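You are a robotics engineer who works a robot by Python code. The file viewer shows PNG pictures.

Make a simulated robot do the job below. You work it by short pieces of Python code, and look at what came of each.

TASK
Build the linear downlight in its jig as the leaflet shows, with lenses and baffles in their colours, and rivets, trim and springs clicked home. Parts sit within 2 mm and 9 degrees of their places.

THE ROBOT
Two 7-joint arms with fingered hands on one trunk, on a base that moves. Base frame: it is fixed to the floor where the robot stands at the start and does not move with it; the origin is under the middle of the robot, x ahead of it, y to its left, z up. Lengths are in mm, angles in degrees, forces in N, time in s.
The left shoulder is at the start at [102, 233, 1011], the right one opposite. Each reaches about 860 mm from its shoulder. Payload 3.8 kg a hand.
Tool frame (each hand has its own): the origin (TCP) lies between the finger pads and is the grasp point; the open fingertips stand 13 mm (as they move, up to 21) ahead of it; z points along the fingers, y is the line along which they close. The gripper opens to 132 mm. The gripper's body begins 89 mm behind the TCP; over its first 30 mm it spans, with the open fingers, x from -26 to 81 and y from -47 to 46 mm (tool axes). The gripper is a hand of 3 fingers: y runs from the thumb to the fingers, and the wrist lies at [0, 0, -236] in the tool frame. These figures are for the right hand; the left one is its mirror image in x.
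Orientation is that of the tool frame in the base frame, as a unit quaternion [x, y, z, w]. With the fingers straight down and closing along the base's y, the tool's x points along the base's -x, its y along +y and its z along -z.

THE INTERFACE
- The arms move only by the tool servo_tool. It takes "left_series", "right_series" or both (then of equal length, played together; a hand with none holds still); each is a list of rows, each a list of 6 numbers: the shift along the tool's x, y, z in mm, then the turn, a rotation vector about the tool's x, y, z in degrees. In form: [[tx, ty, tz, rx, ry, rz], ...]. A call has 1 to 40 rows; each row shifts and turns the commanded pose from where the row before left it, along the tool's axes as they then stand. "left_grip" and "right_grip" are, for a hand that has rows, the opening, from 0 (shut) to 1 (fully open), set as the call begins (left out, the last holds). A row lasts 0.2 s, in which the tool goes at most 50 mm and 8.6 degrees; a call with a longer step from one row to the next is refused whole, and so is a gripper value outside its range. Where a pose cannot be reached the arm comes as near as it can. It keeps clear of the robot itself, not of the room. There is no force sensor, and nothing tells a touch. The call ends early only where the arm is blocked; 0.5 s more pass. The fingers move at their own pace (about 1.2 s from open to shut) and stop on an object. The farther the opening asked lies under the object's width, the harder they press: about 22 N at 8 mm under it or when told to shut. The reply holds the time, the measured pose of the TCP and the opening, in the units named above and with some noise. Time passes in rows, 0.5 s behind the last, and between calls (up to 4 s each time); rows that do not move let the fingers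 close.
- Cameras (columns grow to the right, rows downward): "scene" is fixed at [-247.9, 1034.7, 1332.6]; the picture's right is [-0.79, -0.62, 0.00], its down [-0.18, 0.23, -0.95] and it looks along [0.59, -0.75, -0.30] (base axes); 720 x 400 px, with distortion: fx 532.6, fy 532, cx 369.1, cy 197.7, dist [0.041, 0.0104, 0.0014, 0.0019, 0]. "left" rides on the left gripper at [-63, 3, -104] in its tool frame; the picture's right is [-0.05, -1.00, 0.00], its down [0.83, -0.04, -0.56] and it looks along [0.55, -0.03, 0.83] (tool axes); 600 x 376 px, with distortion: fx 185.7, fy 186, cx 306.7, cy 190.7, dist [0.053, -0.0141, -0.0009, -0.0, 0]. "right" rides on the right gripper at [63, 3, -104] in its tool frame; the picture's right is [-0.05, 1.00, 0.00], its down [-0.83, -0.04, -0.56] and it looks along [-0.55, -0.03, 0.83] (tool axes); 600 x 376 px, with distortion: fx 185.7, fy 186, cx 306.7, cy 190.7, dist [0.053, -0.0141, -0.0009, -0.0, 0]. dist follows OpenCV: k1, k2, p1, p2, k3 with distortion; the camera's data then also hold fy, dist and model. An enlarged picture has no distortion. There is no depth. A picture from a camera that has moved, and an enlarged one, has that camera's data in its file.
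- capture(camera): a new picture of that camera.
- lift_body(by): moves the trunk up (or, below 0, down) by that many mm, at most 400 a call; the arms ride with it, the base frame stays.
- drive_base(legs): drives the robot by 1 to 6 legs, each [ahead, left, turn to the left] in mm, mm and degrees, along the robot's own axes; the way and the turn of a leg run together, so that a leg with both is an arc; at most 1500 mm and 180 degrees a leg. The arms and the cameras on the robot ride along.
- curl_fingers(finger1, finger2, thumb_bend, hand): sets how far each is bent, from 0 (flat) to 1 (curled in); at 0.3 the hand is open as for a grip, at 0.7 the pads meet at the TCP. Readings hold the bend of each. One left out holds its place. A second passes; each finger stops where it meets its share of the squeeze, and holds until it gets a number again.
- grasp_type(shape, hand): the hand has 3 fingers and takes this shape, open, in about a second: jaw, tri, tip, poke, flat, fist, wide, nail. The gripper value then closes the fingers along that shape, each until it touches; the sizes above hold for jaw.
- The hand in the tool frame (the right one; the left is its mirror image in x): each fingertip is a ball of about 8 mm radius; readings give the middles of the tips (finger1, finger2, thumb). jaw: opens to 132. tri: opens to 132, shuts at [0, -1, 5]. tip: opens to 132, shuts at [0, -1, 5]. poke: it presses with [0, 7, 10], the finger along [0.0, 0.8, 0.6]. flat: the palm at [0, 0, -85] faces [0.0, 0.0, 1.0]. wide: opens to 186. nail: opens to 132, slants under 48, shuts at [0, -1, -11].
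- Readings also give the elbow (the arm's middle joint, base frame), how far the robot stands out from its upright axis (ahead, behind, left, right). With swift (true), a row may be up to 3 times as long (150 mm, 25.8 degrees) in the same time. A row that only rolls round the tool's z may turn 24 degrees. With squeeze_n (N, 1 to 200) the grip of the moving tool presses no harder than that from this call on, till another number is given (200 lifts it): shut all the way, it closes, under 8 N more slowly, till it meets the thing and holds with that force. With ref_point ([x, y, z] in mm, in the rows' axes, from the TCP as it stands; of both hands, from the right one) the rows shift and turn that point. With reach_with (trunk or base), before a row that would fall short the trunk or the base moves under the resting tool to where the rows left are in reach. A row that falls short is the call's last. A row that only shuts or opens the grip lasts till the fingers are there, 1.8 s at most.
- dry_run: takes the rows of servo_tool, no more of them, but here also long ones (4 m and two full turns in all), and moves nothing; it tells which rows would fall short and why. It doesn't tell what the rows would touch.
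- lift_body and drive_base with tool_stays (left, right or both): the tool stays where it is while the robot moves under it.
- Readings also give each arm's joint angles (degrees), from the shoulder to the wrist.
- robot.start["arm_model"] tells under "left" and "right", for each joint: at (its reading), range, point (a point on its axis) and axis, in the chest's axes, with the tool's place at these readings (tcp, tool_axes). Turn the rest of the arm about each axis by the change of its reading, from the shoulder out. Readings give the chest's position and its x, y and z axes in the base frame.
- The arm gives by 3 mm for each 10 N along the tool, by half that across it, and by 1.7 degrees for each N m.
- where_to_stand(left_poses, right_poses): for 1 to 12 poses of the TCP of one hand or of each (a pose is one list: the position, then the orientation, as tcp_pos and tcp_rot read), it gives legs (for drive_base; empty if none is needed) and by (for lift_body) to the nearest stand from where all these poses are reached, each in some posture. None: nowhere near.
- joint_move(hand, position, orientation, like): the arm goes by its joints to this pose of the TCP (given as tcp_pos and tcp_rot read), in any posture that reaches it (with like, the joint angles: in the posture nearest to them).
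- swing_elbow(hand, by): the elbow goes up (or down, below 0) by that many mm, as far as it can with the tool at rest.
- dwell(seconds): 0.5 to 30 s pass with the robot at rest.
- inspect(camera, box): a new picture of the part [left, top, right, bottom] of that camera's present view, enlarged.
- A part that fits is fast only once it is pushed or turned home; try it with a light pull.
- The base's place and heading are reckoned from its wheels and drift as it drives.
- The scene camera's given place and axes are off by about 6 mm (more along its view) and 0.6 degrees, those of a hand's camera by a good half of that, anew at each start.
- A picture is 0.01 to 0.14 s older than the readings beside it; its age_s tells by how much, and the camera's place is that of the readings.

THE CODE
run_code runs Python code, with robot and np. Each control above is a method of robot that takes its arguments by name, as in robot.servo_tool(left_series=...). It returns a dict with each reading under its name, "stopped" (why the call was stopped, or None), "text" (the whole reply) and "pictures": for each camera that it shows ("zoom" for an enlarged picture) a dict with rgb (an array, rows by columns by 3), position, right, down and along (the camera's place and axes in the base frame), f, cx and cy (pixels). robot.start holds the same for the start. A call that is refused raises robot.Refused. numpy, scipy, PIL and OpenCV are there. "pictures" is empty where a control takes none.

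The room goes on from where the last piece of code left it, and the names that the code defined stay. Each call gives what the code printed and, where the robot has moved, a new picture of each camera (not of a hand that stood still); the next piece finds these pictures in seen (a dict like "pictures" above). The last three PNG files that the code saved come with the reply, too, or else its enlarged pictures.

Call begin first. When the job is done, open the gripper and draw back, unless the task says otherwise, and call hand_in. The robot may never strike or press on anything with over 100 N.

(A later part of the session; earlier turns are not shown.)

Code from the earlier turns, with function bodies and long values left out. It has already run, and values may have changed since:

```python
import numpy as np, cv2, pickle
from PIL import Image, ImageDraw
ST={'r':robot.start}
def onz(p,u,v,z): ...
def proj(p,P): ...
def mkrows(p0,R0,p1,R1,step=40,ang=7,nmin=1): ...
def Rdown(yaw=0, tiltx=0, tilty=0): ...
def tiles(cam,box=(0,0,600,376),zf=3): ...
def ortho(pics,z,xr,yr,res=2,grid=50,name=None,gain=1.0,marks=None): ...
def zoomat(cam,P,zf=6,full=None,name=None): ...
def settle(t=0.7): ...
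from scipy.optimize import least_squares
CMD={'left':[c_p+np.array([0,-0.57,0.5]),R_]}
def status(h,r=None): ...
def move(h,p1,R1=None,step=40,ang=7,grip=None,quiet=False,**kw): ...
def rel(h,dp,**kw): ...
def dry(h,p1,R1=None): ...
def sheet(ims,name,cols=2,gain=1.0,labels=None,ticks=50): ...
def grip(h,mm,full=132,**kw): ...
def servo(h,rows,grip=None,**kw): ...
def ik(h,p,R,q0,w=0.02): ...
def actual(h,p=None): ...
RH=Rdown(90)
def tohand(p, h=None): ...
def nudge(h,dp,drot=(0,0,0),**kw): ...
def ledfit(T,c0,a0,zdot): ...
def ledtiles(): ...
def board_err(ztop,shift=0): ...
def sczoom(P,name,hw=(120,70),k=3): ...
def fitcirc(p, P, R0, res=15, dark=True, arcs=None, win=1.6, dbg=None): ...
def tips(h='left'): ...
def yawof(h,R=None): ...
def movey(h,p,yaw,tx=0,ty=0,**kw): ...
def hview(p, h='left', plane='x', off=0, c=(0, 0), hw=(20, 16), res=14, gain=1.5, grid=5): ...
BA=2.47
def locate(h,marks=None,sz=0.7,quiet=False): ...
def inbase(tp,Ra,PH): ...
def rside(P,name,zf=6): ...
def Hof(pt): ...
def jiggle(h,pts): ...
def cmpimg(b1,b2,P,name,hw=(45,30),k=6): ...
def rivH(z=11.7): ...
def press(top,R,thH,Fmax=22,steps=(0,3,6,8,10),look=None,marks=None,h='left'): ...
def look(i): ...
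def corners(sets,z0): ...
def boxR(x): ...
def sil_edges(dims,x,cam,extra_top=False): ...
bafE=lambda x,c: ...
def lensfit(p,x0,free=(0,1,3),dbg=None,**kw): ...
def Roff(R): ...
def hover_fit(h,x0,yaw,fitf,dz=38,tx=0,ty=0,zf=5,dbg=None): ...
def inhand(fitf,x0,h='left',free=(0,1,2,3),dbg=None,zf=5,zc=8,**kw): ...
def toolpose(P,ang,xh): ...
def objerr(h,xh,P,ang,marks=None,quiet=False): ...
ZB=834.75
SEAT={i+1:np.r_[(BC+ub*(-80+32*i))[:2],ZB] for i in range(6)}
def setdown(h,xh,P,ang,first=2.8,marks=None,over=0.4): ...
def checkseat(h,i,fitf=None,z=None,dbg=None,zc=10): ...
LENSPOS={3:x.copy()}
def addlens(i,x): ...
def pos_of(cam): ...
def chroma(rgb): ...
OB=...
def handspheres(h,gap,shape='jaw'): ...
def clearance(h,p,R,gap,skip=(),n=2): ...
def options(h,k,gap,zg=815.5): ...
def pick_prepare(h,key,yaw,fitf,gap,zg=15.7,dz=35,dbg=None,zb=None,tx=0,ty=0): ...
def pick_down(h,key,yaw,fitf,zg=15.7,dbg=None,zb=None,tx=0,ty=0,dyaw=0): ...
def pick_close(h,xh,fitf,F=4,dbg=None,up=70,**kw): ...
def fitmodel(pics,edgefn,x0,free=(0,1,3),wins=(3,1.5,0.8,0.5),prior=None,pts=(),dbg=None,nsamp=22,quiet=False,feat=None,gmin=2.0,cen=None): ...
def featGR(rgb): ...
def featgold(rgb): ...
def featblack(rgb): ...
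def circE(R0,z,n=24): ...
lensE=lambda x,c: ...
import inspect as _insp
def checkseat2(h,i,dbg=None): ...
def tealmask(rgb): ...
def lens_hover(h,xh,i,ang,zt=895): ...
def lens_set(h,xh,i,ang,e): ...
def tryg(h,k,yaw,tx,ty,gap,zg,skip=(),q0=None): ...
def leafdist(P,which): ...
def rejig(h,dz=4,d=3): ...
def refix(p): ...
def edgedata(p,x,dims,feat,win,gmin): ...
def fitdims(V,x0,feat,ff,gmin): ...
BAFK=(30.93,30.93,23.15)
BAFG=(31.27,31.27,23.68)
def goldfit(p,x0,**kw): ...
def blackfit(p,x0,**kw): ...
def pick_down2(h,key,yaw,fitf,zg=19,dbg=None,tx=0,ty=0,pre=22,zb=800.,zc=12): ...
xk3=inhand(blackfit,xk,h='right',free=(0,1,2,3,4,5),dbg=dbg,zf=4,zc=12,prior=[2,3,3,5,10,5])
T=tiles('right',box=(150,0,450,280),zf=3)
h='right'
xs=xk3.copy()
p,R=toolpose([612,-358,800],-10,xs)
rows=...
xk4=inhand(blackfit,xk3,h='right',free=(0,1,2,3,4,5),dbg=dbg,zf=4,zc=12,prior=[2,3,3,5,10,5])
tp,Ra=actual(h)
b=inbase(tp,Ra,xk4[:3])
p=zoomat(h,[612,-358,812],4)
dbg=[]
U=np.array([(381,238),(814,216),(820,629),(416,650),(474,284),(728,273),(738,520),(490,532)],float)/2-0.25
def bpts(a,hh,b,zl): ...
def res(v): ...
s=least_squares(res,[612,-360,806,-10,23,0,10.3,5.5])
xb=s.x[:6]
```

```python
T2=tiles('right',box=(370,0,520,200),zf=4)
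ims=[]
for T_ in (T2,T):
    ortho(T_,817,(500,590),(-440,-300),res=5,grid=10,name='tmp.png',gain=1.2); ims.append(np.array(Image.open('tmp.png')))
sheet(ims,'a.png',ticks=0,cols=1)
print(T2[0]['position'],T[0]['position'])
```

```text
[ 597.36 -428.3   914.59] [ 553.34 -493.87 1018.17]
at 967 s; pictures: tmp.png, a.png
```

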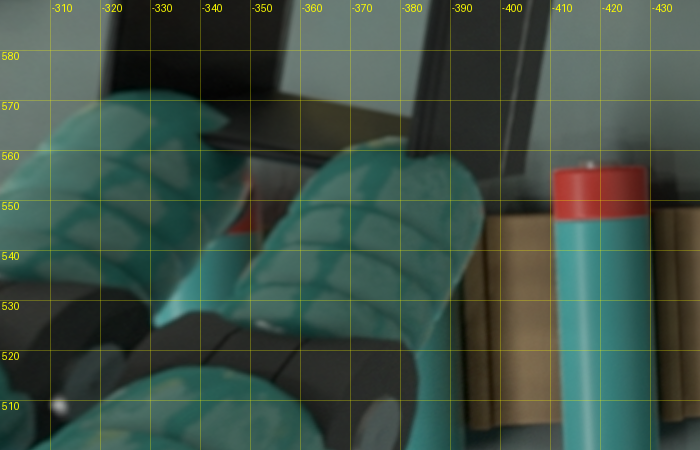

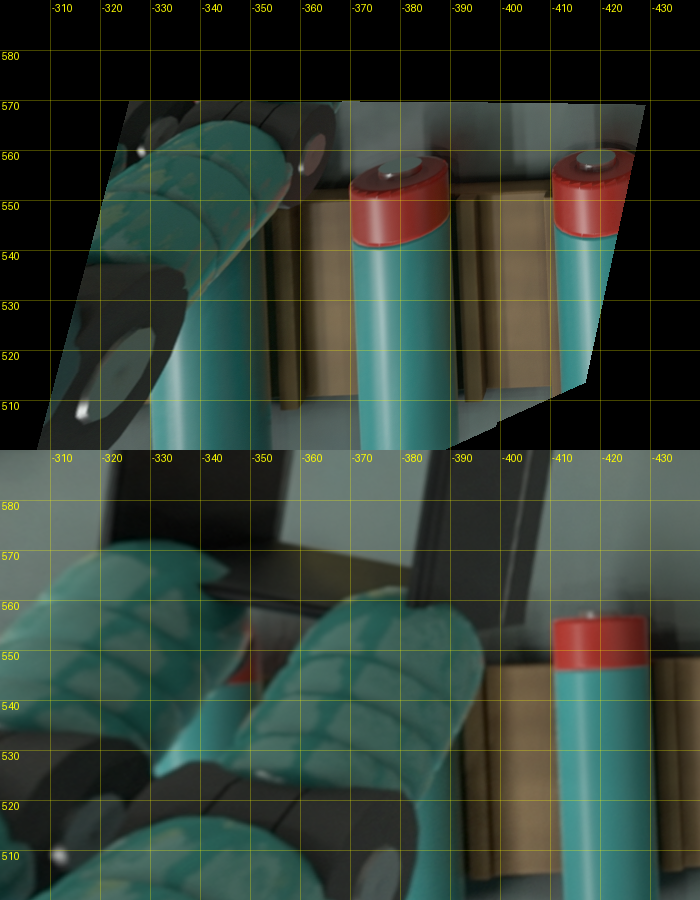

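```python
OB['knob2']=(608,-329,800,814,21,21,0); OB['knob3']=(613,-436,800,814,22,22,0); OB['knob4']=(605,-278,800,814,22,22,0)
for i,y in enumerate((-420,-380,-340,-300)): OB['bat%d'%i]=(523-1.7*i,y,808,826,68,14,2.5)
OB['yplate']=(715,-310,800,822,92,110,2.5)
xg=np.array([0.3,0,-18,0,0,0.]); Ro=boxR(xb); pg=xb[:3]-Ro.apply(xg[:3]); Rg=Ro*RH
print(pg,CMD[h][0],clearance(h,pg,Rg,39,n=4))
q,e=ik(h,pg,Rg,ST['r']['right_joint angles'],w=0.01); print(q,e)
dry(h,pg,Rg)
```

```text
[ 610.6  -359.95  822.75] [ 610.39 -360.26  824.  ] [(1.5, 'bat1'), (7.3, 'knob2'), (12.7, 'bat2'), (20.4, 'yplate')]
[105.15  90.34 -67.93 125.13 -72.57  59.53  67.89] 0.002039977425877672
every row is in reach
right fingertips at the last pose, as now bent (base frame): [[583.0, -363.0, 813.0], [587.0, -342.0, 824.0], [638.0, -363.0, 819.0]]
at 967 s; pictures: scene
```

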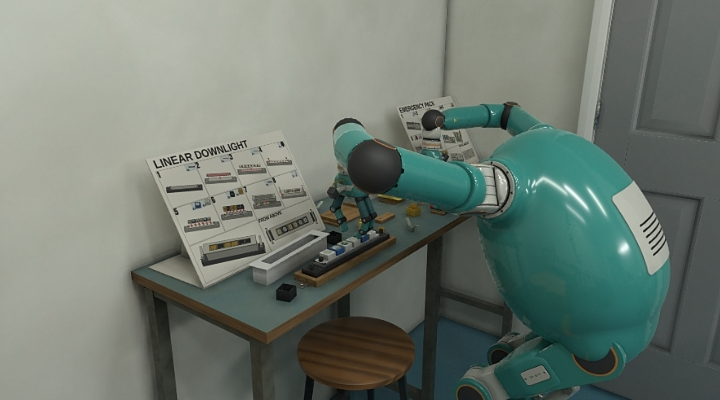

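```python
r=move(h,pg+[0.7,0,0.5],Rg,ang=3); settle(0.5)
src=_insp.getsource(fitmodel)
src=src.replace("for A,B in edgefn(x,p['position']):\n                n=","for E_ in edgefn(x,p['position']):\n                A,B=E_[:2]; c3=c2 if len(E_)<3 else proj(p,x[:3]+R.apply(E_[2]))[0]\n                n=").replace("if nr@(uv.mean(0)-c2)<0","if nr@(uv.mean(0)-c3)<0").replace("for A,B in edgefn(x,p['position']):\n                uv=","for A,B,*_ in edgefn(x,p['position']):\n                uv=")
exec(src.replace('def fitmodel','def fitmodel2'))
def bafE2(dims,rim,led,zl=5.8):
    def f(x,cam):
        E=sil_edges(dims,x,cam); c=boxR(x).inv().apply(cam-x[:3]); H=dims[2]; out=list(E)
        lim=[]
        for ax in (0,1):
            for sg in (1,-1):
                cand=[(rim,H),(led,zl)]
                # the edge that hides most of the hole, as projected on z=0
                pr=[sg*(c[ax]+(sg*w-c[ax])*c[2]/(c[2]-z)) for w,z in cand]
                k=int(np.argmin(pr)); lim.append((ax,sg,cand[k],pr[k]))
        for ax,sg,(w,z),pr in lim:
            if pr>13.0: continue
            o=1-ax; lo=-[l[3] for l in lim if l[0]==o and l[1]==-1][0]; hi=[l[3] for l in lim if l[0]==o and l[1]==1][0]
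            back=lambda u:c[o]+(u-c[o])*(c[2]-z)/c[2]
            lo,hi=max(lo,-13.5),min(hi,13.5)
            if hi-lo<4: continue
            A=np.zeros(3);B=np.zeros(3); A[ax]=B[ax]=sg*w; A[2]=B[2]=z; A[o]=back(lo); B[o]=back(hi)
            C=(A+B)/2; C[ax]+=sg*3; out.append((A,B,C))
        return out
    return f
RIMK,LEDK=14.1,10.55
def blackfit2(p,x0,**kw): return fitmodel2(p,bafE2(BAFK,RIMK,LEDK),x0,feat=featblack,gmin=0.4,cen=[0,0,12],wins=(2,1.2,0.8,0.6,0.6),**kw)
def goldfit2(p,x0,**kw): return fitmodel2(p,bafE2(BAFG,RIMK-0.17,LEDK-0.17),x0,feat=featgold,gmin=0.5,cen=[0,0,12],wins=(2,1.2,0.8,0.6,0.6),**kw)
tp,Ra=actual(h); x0=np.r_[Roff(Ra).inv().apply(xb[:3]-tp),0,0,0]; print(x0)
dbg=[]; xk=inhand(blackfit2,x0,h=h,free=(0,1,2,3,4,5),dbg=dbg,zf=4,zc=12,prior=[2,1,1,3,2,2]); sheet(dbg,'a.png',cols=1,ticks=0); tips(h)
```

```text
right cmd [ 611.3  -359.95  823.25] rpy [  0.05 -27.55  79.15] err [-0.2  -0.05  0.45] [ 0.14 -0.05  0.22] gap 39.3 q [104.8, 90.2, -67.2, 124.5, -72.0, 60.1, 67.2]
[ -0.16  -0.44 -18.43   0.     0.     0.  ]
fit [  0.2   -0.5  -19.51  -1.15  -1.85  -0.85] inliers 106 / 127 rms 0.10
  t 969.3 gap 39.3 [[11.7, 26.8, 5.1], [-11.5, 27.2, 4.4], [-0.5, -28.3, 4.1]] [0.59, 0.58, 0.58] tcp [610.7, -360.3, 823.3]
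at 969 s; pictures: scene, right, a.png
```

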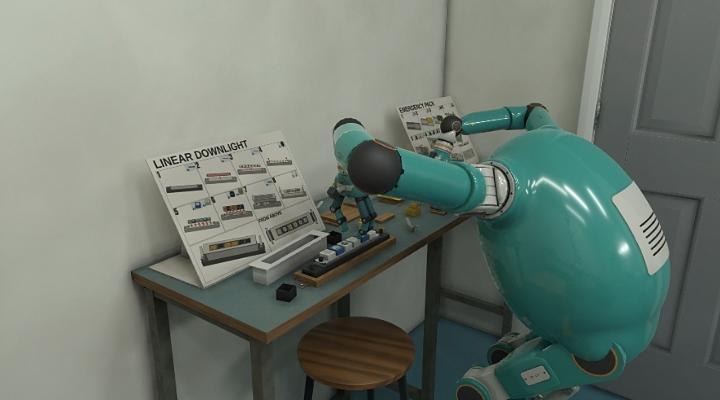

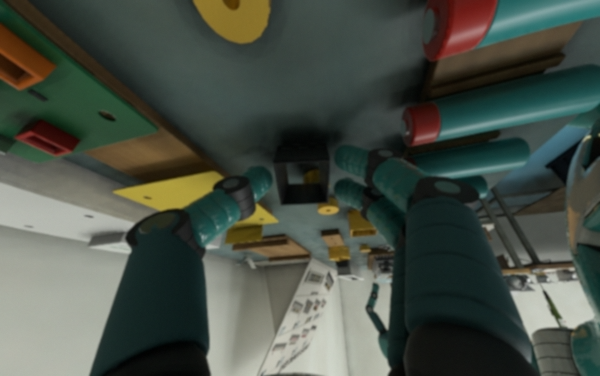

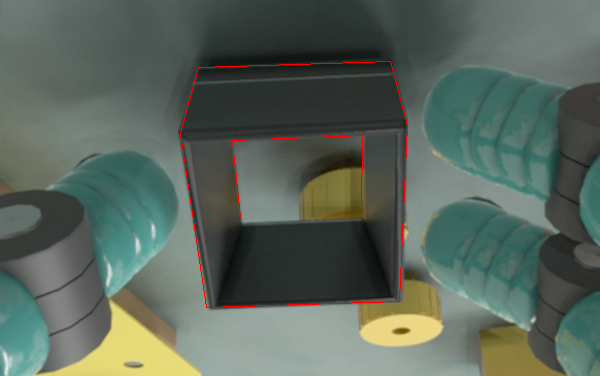

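```python
r=rel('left',[0,0,40],step=20,quiet=True); r=move('left',[555,270,935],Rdown(92),step=35,quiet=True); assert not r['stopped']
h='right'
servo(h,[[0,0,1.5,0,0,0]]); xk[2]+=1.5
grip(h,26.5,squeeze_n=4); settle(0.7); tips(h)
nudge(h,[0,-1,8],step=4); nudge(h,[0,0,30],step=10)
r=move(h,[600,-350,905],Rdown(90),step=20,ang=5); settle(0.5); tips(h)
dbg=[]; xk=inhand(blackfit2,xk,h=h,free=(0,1,2,3,4,5),dbg=dbg,zf=4,zc=12,prior=[2,1,1,3,2,2]); sheet(dbg,'a.png',cols=1,ticks=0)
```

```text
gap 28.4 [[12.2, 21.5, 4.3], [-12.1, 22.2, 4.9], [0.0, -22.8, 3.6]] [0.62, 0.62, 0.61]
  t 973.6 gap 28.6 [[12.2, 21.5, 4.3], [-12.1, 22.2, 4.9], [0.0, -22.8, 3.6]] [0.62, 0.62, 0.61] tcp [612.2, -358.7, 822.5]
right cmd [ 600. -350.  905.] rpy [ 0.  0. 90.] err [ 0.1 -0.9  1.6] [-0.24  0.24  0.16] gap 28.6 q [126.8, 71.0, -68.9, 115.8, -70.9, 97.5, 75.1]
  t 977.7 gap 28.6 [[12.2, 21.5, 4.3], [-12.1, 22.2, 4.9], [0.0, -22.8, 3.6]] [0.62, 0.62, 0.61] tcp [600.2, -351.2, 906.6]
fit [ -0.32  -0.99 -17.4    0.49  -3.09   2.29] inliers 105 / 119 rms 0.09
at 978 s; pictures: scene, right, left, a.png
```

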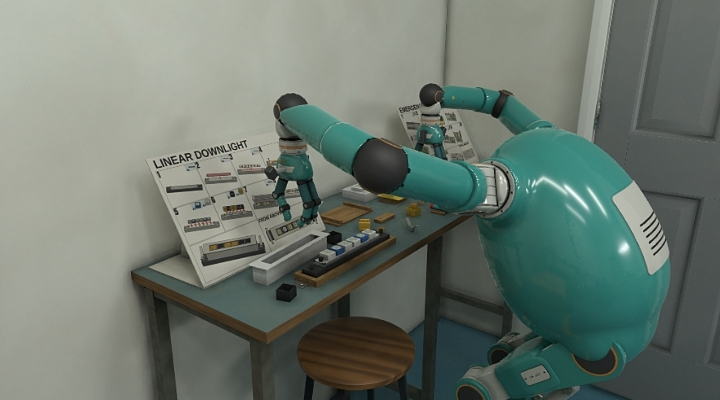

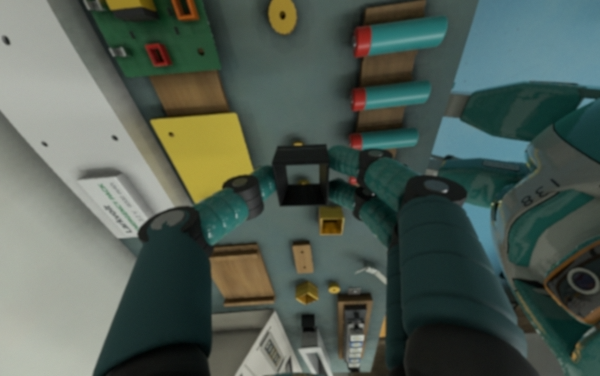

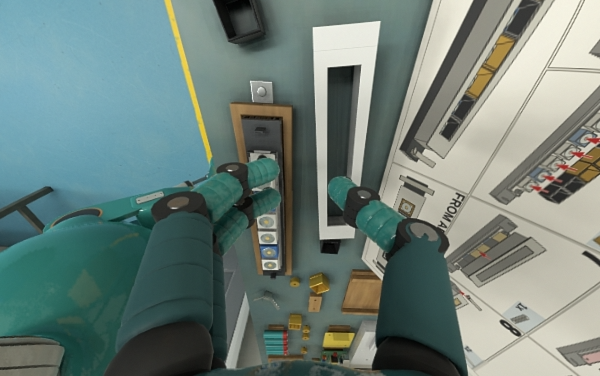

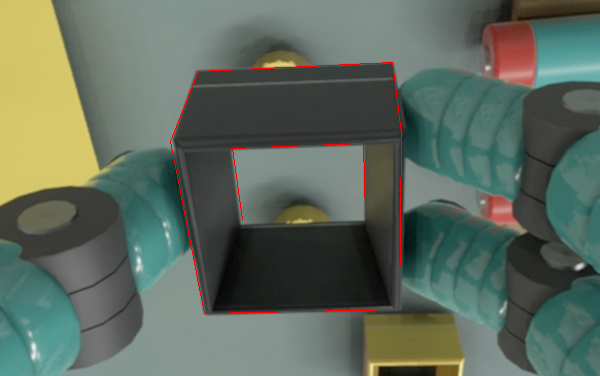

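```python
def featlum(rgb): return rgb.astype(np.float32).mean(2)*0.5
def blackfit3(p,x0,**kw): return fitmodel2(p,bafE2(BAFK,RIMK,LEDK),x0,feat=featlum,gmin=0.5,cen=[0,0,12],wins=(1.5,1.0,0.7,0.5,0.5),**kw)
dbg=[]
for zf in (4,4.6):
    xk_=inhand(blackfit3,[0.2,-0.5,-18,0,-1.8,0],h=h,free=(0,1,2,3,4,5),dbg=dbg,zf=zf,zc=12,prior=[2,1,1,3,2,2])
sheet(dbg,'a.png',cols=2,ticks=0)
```

```text
fit [ -0.02  -1.38 -16.79  -0.1   -3.59   0.81] inliers 122 / 125 rms 0.08
fit [ -0.04  -1.41 -16.69  -0.07  -3.6    0.84] inliers 122 / 123 rms 0.07
at 978 s; pictures: a.png
```

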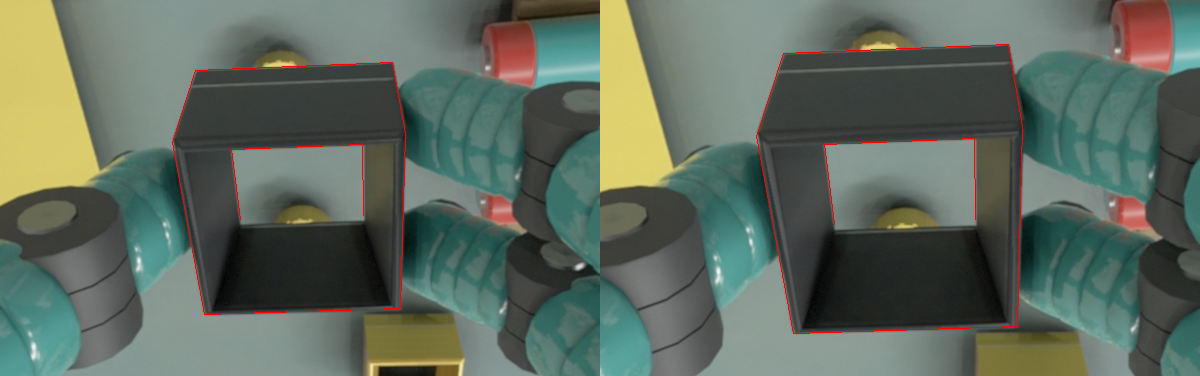

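```python
xk=np.array([-0.03,-1.25,-17.0,-0.1,-3.2,0.8])
ZBAF=ZB+14-5.0
def bafP(i): return np.r_[(SEAT[i][:2]+LENSPOS[i][:2])/2,ZBAF]
P=bafP(6); ang=BA
p,R=toolpose(P,ang,xk)
r=move(h,[540,-100,915],R,step=40,quiet=True); assert not r['stopped']
r=move(h,p+[0,0,40],R,step=35,quiet=True); assert not r['stopped']
r=move(h,p+[0,0,13],R,step=10); settle(0.5)
e,er=objerr(h,xk,P,ang)
dbg=[]; xk_=inhand(blackfit3,xk,h=h,free=(0,1,2,3,4,5),dbg=dbg,zf=4,zc=12,prior=[2,1,1,3,2,2]); sheet(dbg,'a.png',cols=1,ticks=0); tips(h)
```

```text
right cmd [514.26  59.47 873.79] rpy [-0.81 -3.2  92.59] err [-1.36 -0.27  0.21] [0.1  0.17 0.11] gap 28.5 q [144.1, 2.5, -75.3, 66.6, -74.8, 88.1, 92.7]
locate right ['D3', 'D1', 'D2', 'D4'] shift [-1.   -0.32  0.34] res 0.1 true-cmd [-1.4  -0.31  0.75]
  object - target [-1.46 -0.26 13.74] rot [0.14 0.23 0.11]
fit [  0.04  -1.16 -16.68   0.01  -2.37   0.63] inliers 117 / 130 rms 0.08
  t 982.4 gap 28.5 [[12.2, 21.5, 4.3], [-12.1, 22.2, 4.9], [0.0, -22.8, 3.6]] [0.62, 0.62, 0.61] tcp [512.9, 59.1, 874.3]
at 982 s; pictures: scene, right, a.png
```

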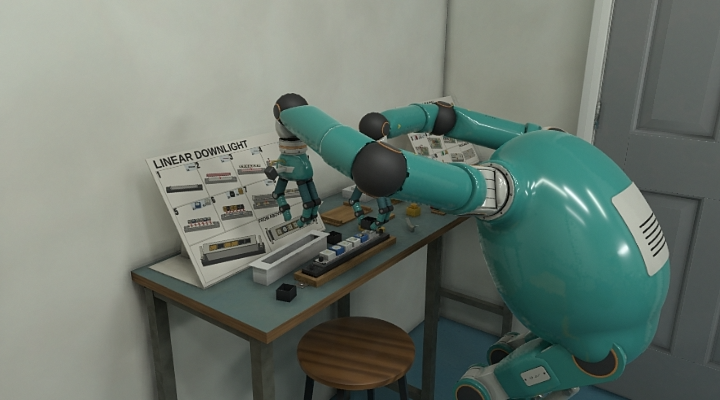

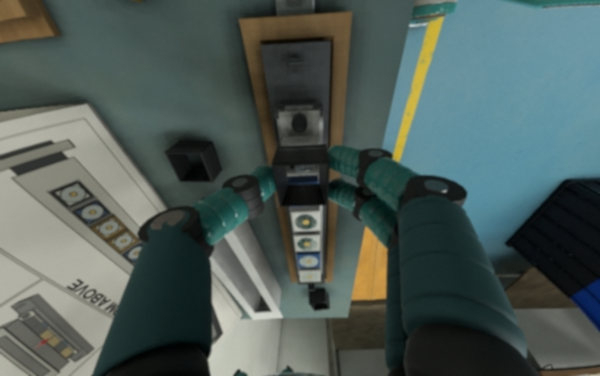

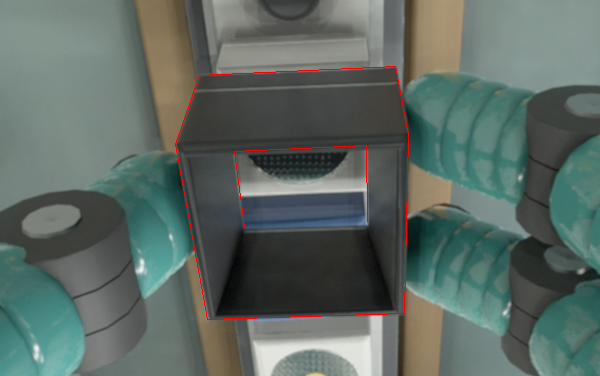

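```python
def baf_set(h,xk,i,ang,e,fitf,dbg=None,marks=None,P=None):
    P=bafP(i) if P is None else P
    nudge(h,[-e[0],-e[1],-e[2]+6.8],step=3); settle(0.5)
    for k in range(3):
        e,er=objerr(h,xk,P,ang,marks,quiet=True)
        if np.abs(e[:2]).max()<0.4: break
        nudge(h,[-0.7*e[0],-0.7*e[1],0]); settle(0.5)
    for zt in (3.0,0.0):
        nudge(h,[-0.5*e[0],-0.5*e[1],-e[2]+zt],step=1.3); settle(0.5)
        e,er=objerr(h,xk,P,ang,marks,quiet=True)
        x2=inhand(fitf,xk,h=h,free=(0,1,2,3,4,5),dbg=dbg,zf=4,zc=12,prior=[2,1,1.5,3,2,2]); tips(h)
        if abs(x2[2]-xk[2])>1.5 or np.abs(x2[4:]-xk[4:]).max()>3.5: print('moved in hand'); break
    return e,x2
xk=np.array([0.02,-1.2,-16.9,0,-2.8,0.7])
dbg=[]; e,x2=baf_set(h,xk,6,ang,e,blackfit3,dbg=dbg); sheet(dbg,'a.png',cols=2,ticks=0)
```

```text
object - target [-0.29 -0.74  6.68] rot [0.43 0.1  0.13]
  object - target [-0.24 -0.7   6.77] rot [0.43 0.09 0.12]
  object - target [0.65 0.66 5.89] rot [0.61 0.1  0.17]
  object - target [-0.36 -0.85  4.11] rot [0.53 0.16 0.03]
fit [ -0.22  -1.15 -16.86   0.31  -3.4    1.61] inliers 115 / 119 rms 0.08
  t 987.8 gap 28.5 [[12.2, 21.5, 4.3], [-12.1, 22.2, 4.9], [0.0, -22.8, 3.6]] [0.62, 0.62, 0.61] tcp [514.7, 58.9, 865.5]
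  object - target [-0.62  0.77 -0.  ] rot [0.49 0.11 0.14]
fit [  0.42  -1.08 -16.98  -0.69  -3.36   0.01] inliers 99 / 117 rms 0.08
  t 989.3 gap 28.5 [[12.2, 21.5, 4.3], [-12.1, 22.2, 4.9], [0.0, -22.8, 3.6]] [0.62, 0.62, 0.61] tcp [513.8, 60.9, 860.7]
at 989 s; pictures: scene, right, a.png
```

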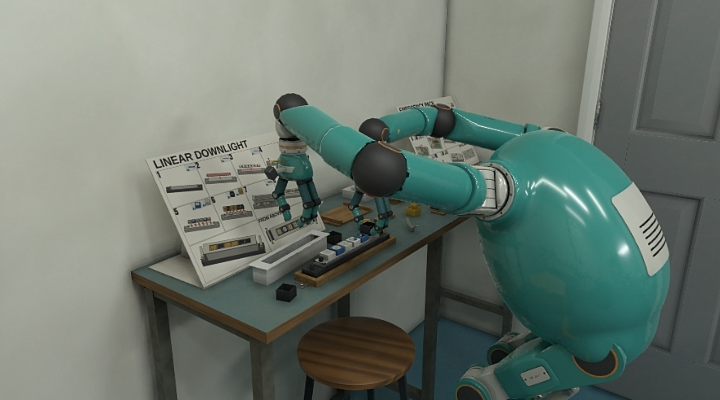

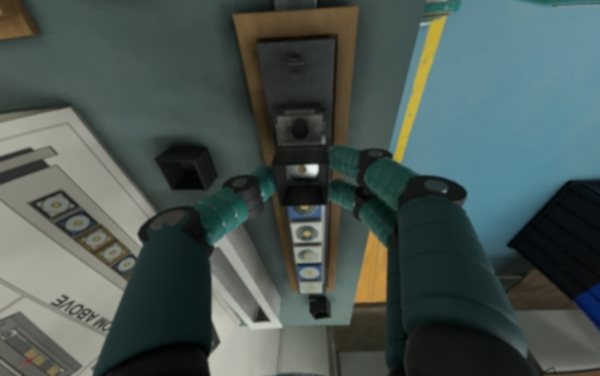

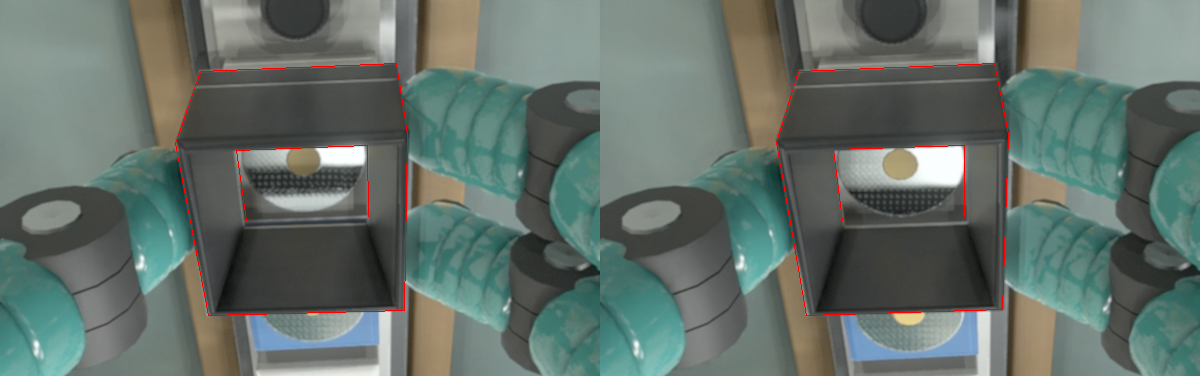

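```python
nudge(h,[0.2,-0.4,-1.0],step=1); settle(0.5); e,er=objerr(h,xk,P,ang,quiet=True)
x2=inhand(blackfit3,xk,h=h,free=(0,1,2,3,4,5),zf=4,zc=12,prior=[2,1,1.5,3,2,2])
grip(h,38); settle(0.5); rel(h,[0,0,28],step=6,quiet=True); settle(0.5)
def checkbaf(h,i,fitf,dbg=None,free=(0,1,2,3),prior=None):
    tp,Ra,s=locate(h,quiet=True); P=np.r_[SEAT[i][:2],ZBAF]
    p=zoomat(h,P+[0,0,12],4.5); p['position']=p['position']+s
    x=fitf(p,np.r_[P,BA],free=free,dbg=dbg,prior=prior); print('baffle',i,'offset',x[:3]-P,'yaw %.2f'%(x[3]-BA),'tilt',x[4:]); return x
dbg=[]; x=checkbaf(h,6,blackfit3,dbg=dbg); x=checkbaf(h,6,blackfit3,dbg=dbg,free=(0,1,2,3,4,5)); sheet(dbg,'a.png',cols=2,ticks=0)
sczoom([513,60,855],'b.png');
```

```text
object - target [ 0.03 -0.18 -1.1 ] rot [0.55 0.16 0.16]
fit [  0.12  -0.92 -17.11  -0.29  -3.19   0.59] inliers 106 / 120 rms 0.09
gap 36.0 [[12.2, 25.8, 6.4], [-12.7, 25.5, 5.0], [-0.2, -27.4, 4.6]] [0.59, 0.59, 0.59]
fit [514.32  59.57 841.08   2.29   0.     0.  ] inliers 149 / 169 rms 0.09
baffle 6 offset [-0.32  0.4  -2.67] yaw -0.18 tilt [0. 0.]
fit [514.38  59.52 840.99   2.26  -0.53  -0.16] inliers 149 / 169 rms 0.07
baffle 6 offset [-0.27  0.35 -2.76] yaw -0.21 tilt [-0.53 -0.16]
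at 994 s; pictures: scene, right, a.png, b.png
```

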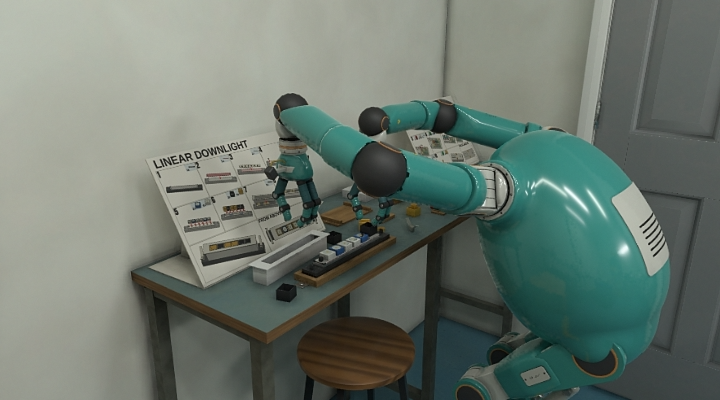

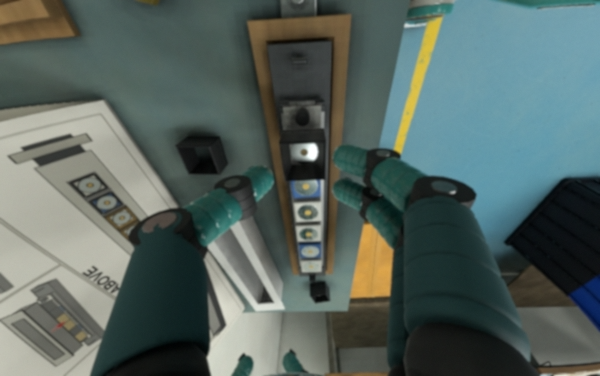

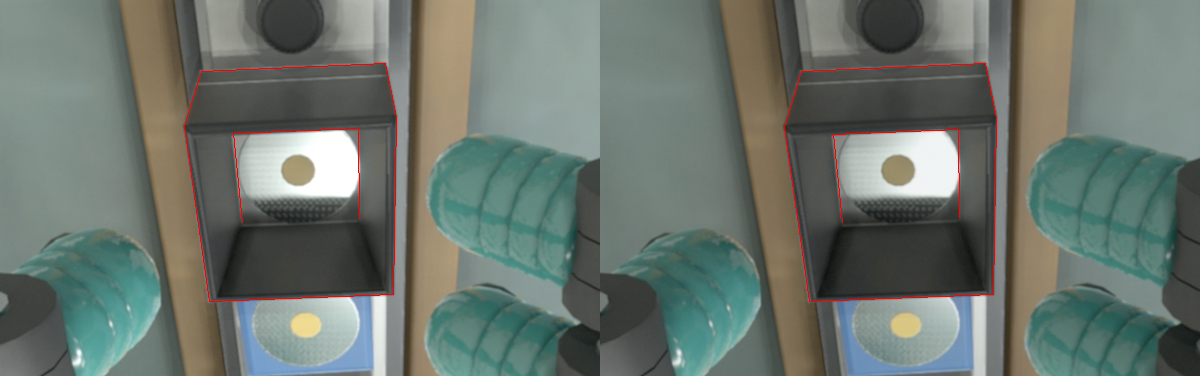

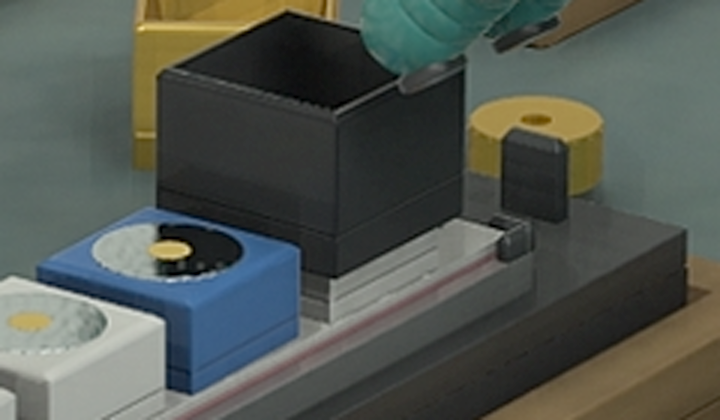

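```python
ZBAF=ZB+8.0
BAFL={'right':((30.5,30.5,22.85),13.95,10.45),'left':((30.65,30.65,23.0),14.0,10.45)}
def blackfit3(p,x0,**kw): return fitmodel2(p,bafE2(*BAFL[p['cam']]),x0,feat=featlum,gmin=0.5,cen=[0,0,12],wins=(1.5,1.0,0.7,0.5,0.5),**kw)
x=checkbaf(h,6,blackfit3)
r=move('right',[520,30,930],Rdown(92),step=25,quiet=True); assert not r['stopped']
r=move('right',[580,-450,935],Rdown(90),step=40,quiet=True); assert not r['stopped']
h='left'; OB['row']=(511.2,139.1,835,866,31,192,2.47)
for yaw in (-90,0,90,180): tryg('left','K2',yaw-0.3,0,0,39,818,q0=[110,100,-60,120,-65,90,yaw-30])
```

```text
fit [514.28  58.68 843.01   2.3    0.     0.  ] inliers 142 / 169 rms 0.08
baffle 6 offset [-0.37 -0.5   0.26] yaw -0.17 tilt [0. 0.]
left K2 yaw -90.3 0 0 zdir [ 0.  0. -1.] [(15.6, 'leaf1'), (21.6, 'row'), (26.2, 'jig'), (31.2, 'plate')] ik 0.0 [ 106.   90.  -66.  119.  -80.   89. -125.]
left K2 yaw -0.3 0 0 zdir [ 0.  0. -1.] [(-8.3, 'trimflange'), (-7.5, 'trimbody'), (27.0, 'leaf1'), (49.5, 'jig')] ik 0.0 [106.  90. -66. 119. -80.  89. -35.]
left K2 yaw 89.7 0 0 zdir [ 0.  0. -1.] [(16.0, 'row'), (20.3, 'jig'), (20.9, 'leaf1'), (24.9, 'trimflange')] ik 0.0 [106.  90. -66. 119. -80.  89.  55.]
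left K2 yaw 179.7 0 0 zdir [ 0.  0. -1.] [(-7.3, 'trimflange'), (-1.8, 'trimbody'), (42.1, 'leaf1'), (44.0, 'row')] ik 0.0 [106.  90. -66. 119. -80.  89. 145.]
at 998 s; pictures: scene, right, 3195_zoom.png, 3196_zoom.png, 3198_zoom.png
```

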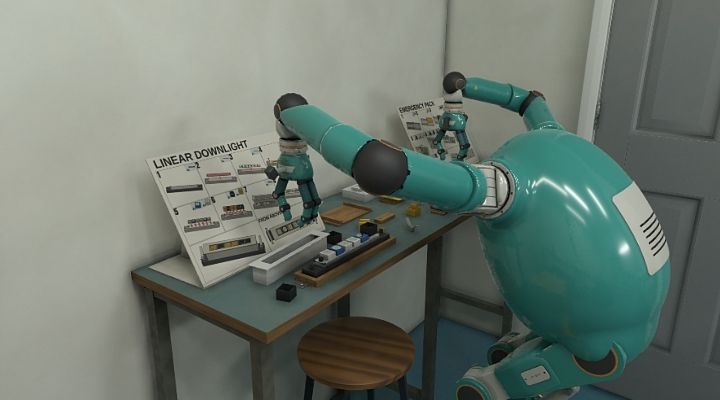

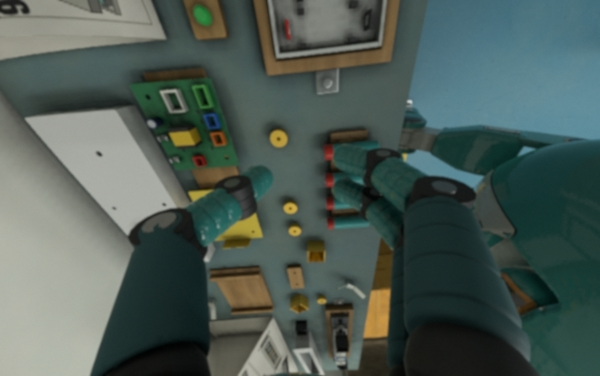

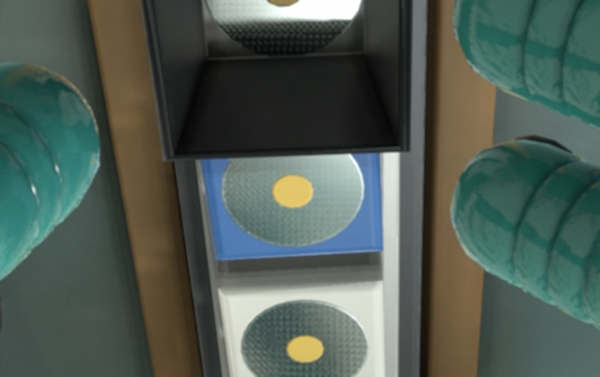

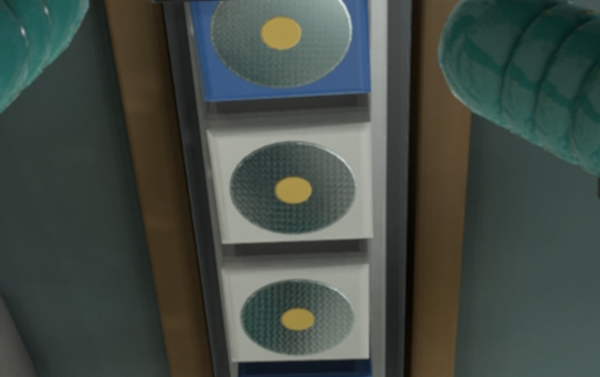

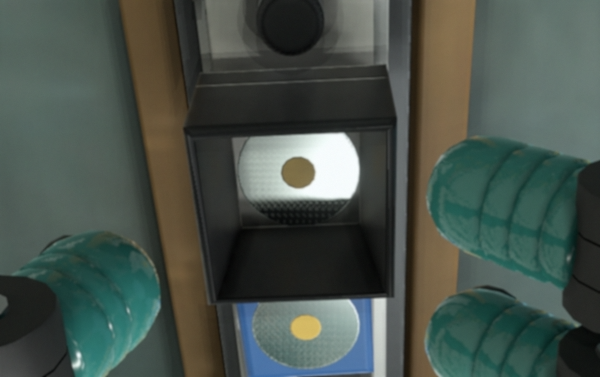

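```python
grip(h,40,squeeze_n=200)
r=move(h,[600,100,915],Rdown(90),step=30,quiet=True); assert not r['stopped']
r=move(h,[614,80,862],Rdown(89.7),step=15); assert not r['stopped']; settle(0.5)
rejig(h)
dbg=[]; p=zoomat(h,[615,80,812],4.5); x=blackfit(p,[615.1,80.2,800,-0.3]); OB['K2']=(x[0],x[1],800,823.5,31,31,x[3])
xk=pick_down2(h,'K2',90,blackfit,zg=17.5,dbg=dbg)
xk_=inhand(blackfit3,xk,h=h,free=(0,1,2,3,4,5),dbg=dbg,zf=4,zc=12,prior=[2,1,1,3,2,2])
sheet(dbg,'a.png',cols=2,ticks=0); tips(h)
```

```text
gap 40.6 [[-11.7, 28.6, 4.9], [12.3, 28.9, 5.3], [-0.3, -29.7, 4.1]] [0.58, 0.58, 0.58]
left cmd [614.  80. 862.] rpy [ 0.   0.  89.7] err [-0.1  1.7 -0.3] [ 0.24 -0.08  0.14] gap 40.7 q [104.5, 89.2, -55.2, 117.3, -77.3, 97.3, 55.7]
left frame fit [ 0.46  0.48  0.37  0.17 -0.16  0.21] n 5 chi 0.6520727700951081
fit [614.83  80.34 800.    -0.34   0.     0.  ] inliers 138 / 138 rms 0.08
clearance [(15.0, 'row'), (19.0, 'jig'), (20.8, 'leaf1')]
fit [615.35  80.42 799.94   0.03   0.     0.  ] inliers 137 / 138 rms 0.10
correction [ 0.71  0.2  -0.11]
left cmd [615.24  80.54 817.39] rpy [ 0.    0.   89.66] err [ 0.46 -1.44 -0.09] [-0.08  0.24 -0.31] gap 40.7 q [99.0, 88.5, -56.7, 118.7, -81.5, 92.0, 55.2]
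fit [615.63  80.62 799.9   -0.34   0.     0.  ] inliers 106 / 135 rms 0.09
in hand before closing [  0.73   0.46 -17.65   0.27   0.12  -0.28]
fit [  0.9    1.08 -15.87   1.18  -2.69  -1.83] inliers 103 / 107 rms 0.08
  t 1009.8 gap 40.7 [[-11.7, 28.6, 4.9], [12.3, 28.9, 5.3], [-0.3, -29.7, 4.1]] [0.58, 0.58, 0.57] tcp [615.5, 79.3, 817.4]
at 1010 s; pictures: scene, left, a.png
```

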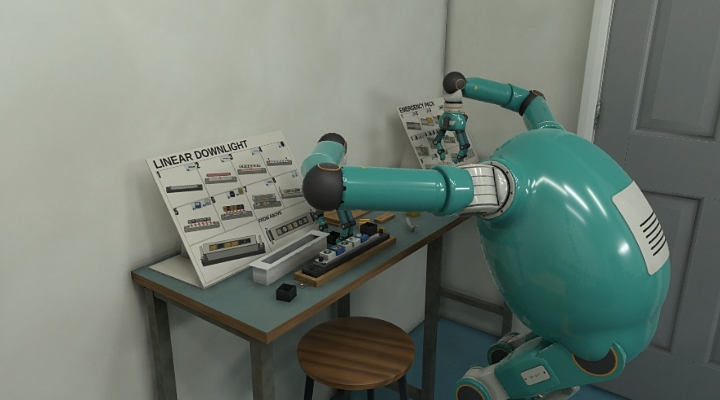

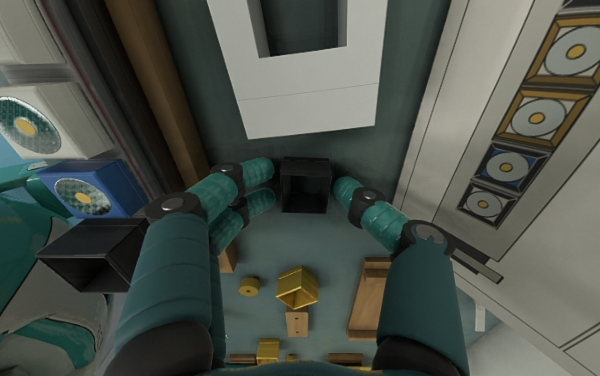

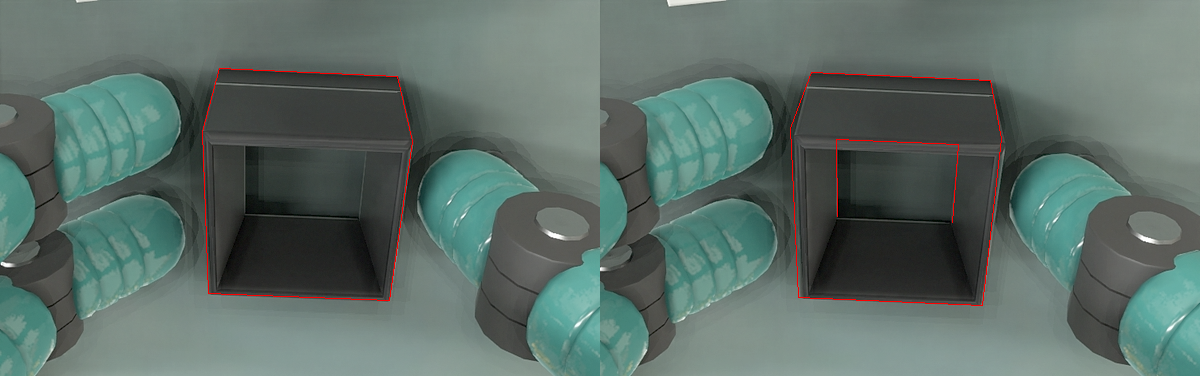

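```python
def baf_close(h,xk,fitf,dbg=None,up=75):
    grip(h,26.5,squeeze_n=4); settle(0.7)
    rel(h,[0,0,10],step=4,quiet=True); rel(h,[0,0,up-10],step=18,quiet=True); settle(0.5); tips(h)
    x0=np.array(xk); x0[0]=0.3; x0[3]=0
    return inhand(fitf,x0,h=h,free=(0,1,2,3,4,5),dbg=dbg,zf=4,zc=12,prior=[2,1,1,3,2,2])
dbg=[]; xk0=xk.copy(); xk=baf_close(h,xk0,blackfit3,dbg=dbg)
xc=inhand(blackfit,xk,h=h,free=(0,1,2,3),dbg=dbg,zf=4,zc=12,prior=[2,1,1,3,2,2])
sheet(dbg,'a.png',cols=2,ticks=0)
```

```text
gap 30.6 [[-12.3, 21.7, 4.4], [12.6, 22.1, 4.2], [-0.4, -23.1, 4.0]] [0.62, 0.61, 0.61]
  t 1014.2 gap 29.8 [[-12.3, 21.7, 4.4], [12.6, 22.1, 4.2], [-0.4, -23.1, 4.0]] [0.62, 0.61, 0.61] tcp [614.5, 80.2, 890.5]
fit [  0.21   1.18 -16.48  -1.02   1.65  -0.11] inliers 125 / 128 rms 0.07
fit [  0.32   0.59 -17.79  -0.89   1.65  -0.11] inliers 91 / 93 rms 0.06
at 1014 s; pictures: scene, left, a.png
```

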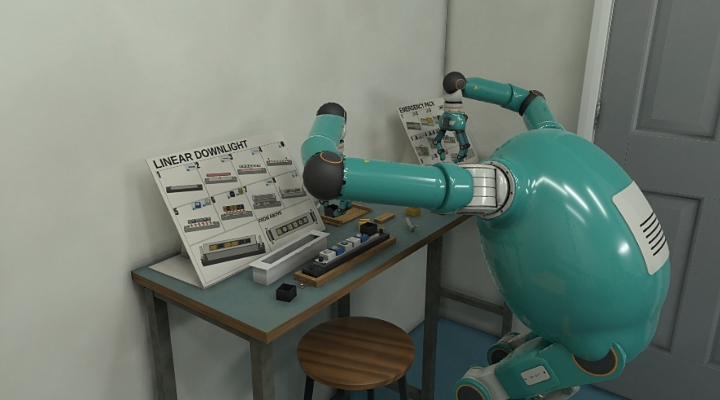

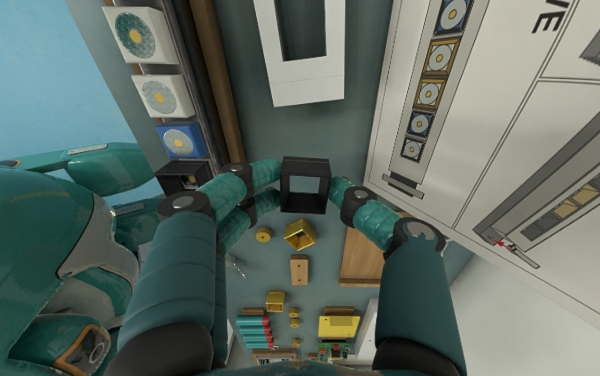

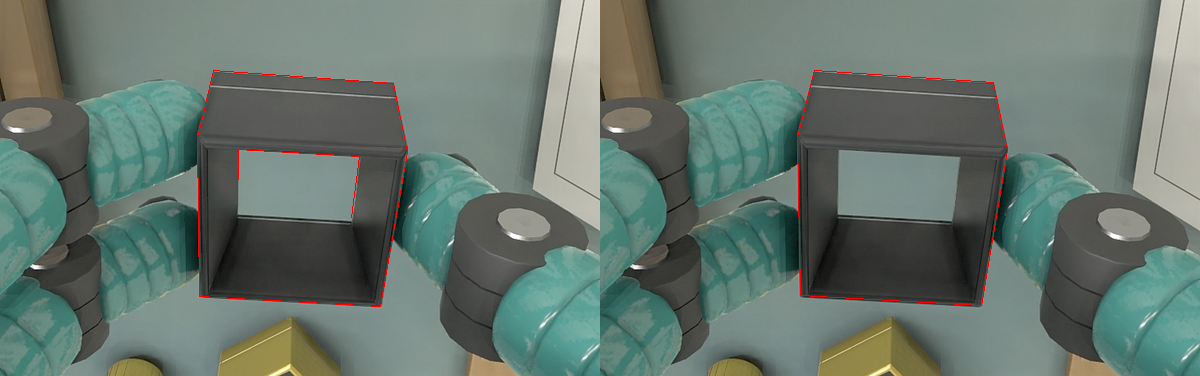

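```python
BAFL['left']=((30.95,30.95,23.2),14.15,10.55)
xk=inhand(blackfit3,xc,h=h,free=(0,1,2,3,4,5),zf=4,zc=12,prior=[2,1,1,3,2,2])
OB.pop('K2')
def baf_hover(h,xk,i,ang,P=None,zt=912):
    P=bafP(i) if P is None else P
    p,R=toolpose(P,ang,xk)
    if CMD[h][0][2]<zt-3: rel(h,[0,0,zt-CMD[h][0][2]],step=20,quiet=True)
    r=movey(h,[p[0],p[1],zt],90+ang,step=30,quiet=True); assert not r['stopped']
    r=move(h,p+[0,0,30],R,step=12); assert not r['stopped']; settle(0.5)
    e,er=objerr(h,xk,P,ang)
    return e,er
P=bafP(5); ang=BA+0.3
e,er=baf_hover(h,xk,5,ang)
dbg=[]; xk_=inhand(blackfit3,xk,h=h,free=(0,1,2,3,4,5),dbg=dbg,zf=4,zc=12,prior=[2,1,1,3,2,2]); sheet(dbg,'a.png',cols=1,ticks=0); tips(h)
```

```text
fit [  0.22   0.66 -17.49  -0.97   1.8   -0.11] inliers 128 / 128 rms 0.07
left cmd [513.12  91.04 890.26] rpy [ 0.14  1.8  93.74] err [-0.82  0.96  1.34] [-0.14  0.07 -0.34] gap 29.7 q [102.7, 107.0, -48.5, 135.1, -64.2, 92.2, 61.8]
locate left ['D3', 'D4'] shift [-1.13 -0.23  1.03] res 0.04 true-cmd [-1.25 -0.26  1.32]
  object - target [-1.25 -0.29 31.32] rot [-0.09 -0.   -0.37]
fit [  0.38  -0.2  -19.81  -1.71   4.87   1.29] inliers 100 / 108 rms 0.08
  t 1017.4 gap 29.7 [[-12.3, 21.7, 4.4], [12.6, 22.1, 4.2], [-0.4, -23.1, 4.0]] [0.62, 0.61, 0.61] tcp [512.2, 92.0, 891.8]
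at 1017 s; pictures: scene, left, a.png
```

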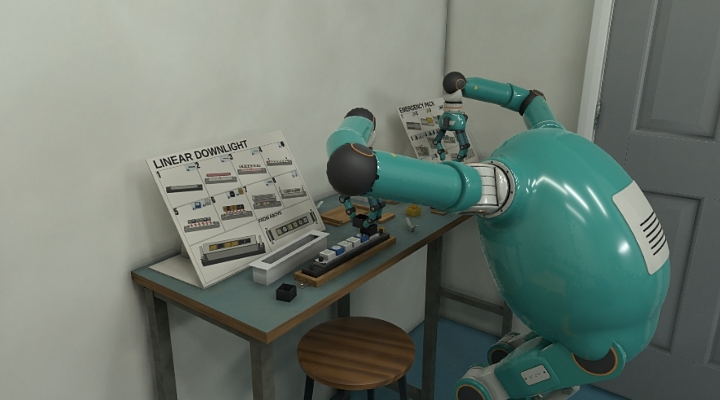

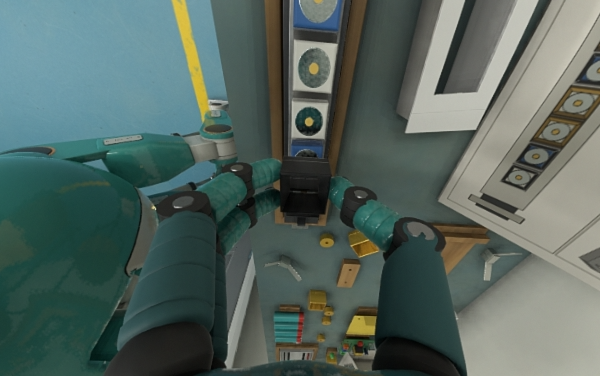

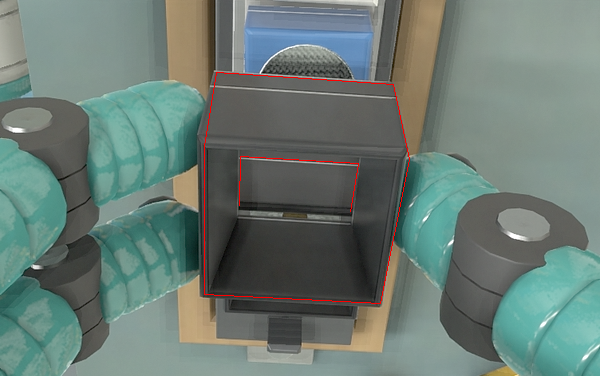

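```python
def heldpic(h,xk): return zoomat(h,CMD[h][0]+Roff(CMD[h][1]).apply([0,0,-5.5]),4)
def heldshift(a,b,xk):
    pa=tohand(a); R=boxR(xk); sg=1 if a['cam']=='left' else -1
    Q=proj(pa,xk[:3]+R.apply([[-13,sg*15.5,2],[13,sg*15.5,2],[13,sg*15,23.2],[-13,sg*15,23.2]])).astype(np.int32)
    x0,y0=Q.min(0); x1,y1=Q.max(0)
    f=lambda p:cv2.Sobel(cv2.GaussianBlur(p['rgb'].astype(np.float32).mean(2),(0,0),1),cv2.CV_32F,0,1)
    off=np.round(proj(tohand(b),xk[:3])[0]-proj(pa,xk[:3])[0]).astype(int)
    t=f(a)[y0:y1,x0:x1]; m=25; s=f(b)[max(0,y0-m+off[1]):y1+m+off[1],x0+off[0]:x1+off[0]]
    c=cv2.matchTemplate(s,t,cv2.TM_CCOEFF_NORMED)[:,0]; i=int(np.argmax(c)); return (i-min(m,y0+off[1]))/6.5,float(c[i])
def baf_set(h,xk,i,ang,e,side=(0,0),marks=None,P=None,dbg=None):
    P=bafP(i) if P is None else P; ref=heldpic(h,xk)
    nudge(h,[-e[0]+side[0],-e[1]+side[1],-e[2]+27],step=3); settle(0.5)
    e,er=objerr(h,xk,P,ang,marks,quiet=True)
    nudge(h,[-0.6*(e[0]-side[0]),-0.6*(e[1]-side[1]),-e[2]+13],step=3.5); settle(0.5)
    e,er=objerr(h,xk,P,ang,marks,quiet=True); sh=heldshift(ref,heldpic(h,xk),xk); print('   held shift',sh)
    if abs(sh[0])>1.0: return e,False
    for zt,g in ((9.5,0.9),(7.3,0.6),(3.5,0.5),(-0.5,0.5)):
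        nudge(h,[-g*e[0],-g*e[1],-e[2]+zt],step=1.5); settle(0.5)
        e,er=objerr(h,xk,P,ang,marks,quiet=True); cur=heldpic(h,xk); sh=heldshift(ref,cur,xk); print('   held shift',sh)
        if dbg is not None and zt<8: dbg.append((255*(cur['rgb']/255.)**(1/1.5)).astype(np.uint8))
        if abs(sh[0])>1.0: return e,False
    return e,True
dbg=[]; e,ok=baf_set(h,xk,5,ang,e,side=(0,1.5),dbg=dbg); print(ok); tips(h)
if dbg: sheet(dbg,'a.png',cols=2,ticks=0)
```

```text
object - target [ 0.65  1.67 26.01] rot [ 0.04  0.03 -0.4 ]
  object - target [ 0.84  1.6  12.91] rot [ 0.01 -0.06 -0.32]
   held shift (0.0, 0.8644372820854187)
  object - target [-0.41  0.54  9.38] rot [-0.01  0.02 -0.33]
   held shift (0.0, 0.9190874695777893)
  object - target [-0.39  0.49  7.37] rot [-0.06 -0.03 -0.36]
   held shift (0.0, 0.9356833100318909)
  object - target [-0.15  0.43  3.33] rot [-0.07 -0.09 -0.37]
   held shift (0.0, 0.8544927835464478)
  object - target [-0.64 -0.01 -0.15] rot [ 0.04 -0.09 -0.42]
   held shift (0.0, 0.7241618037223816)
True
  t 1025.7 gap 29.1 [[-12.3, 21.7, 4.4], [12.6, 22.1, 4.2], [-0.4, -23.1, 4.0]] [0.61, 0.62, 0.61] tcp [512.9, 92.1, 860.3]
at 1026 s; pictures: scene, left, a.png
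```

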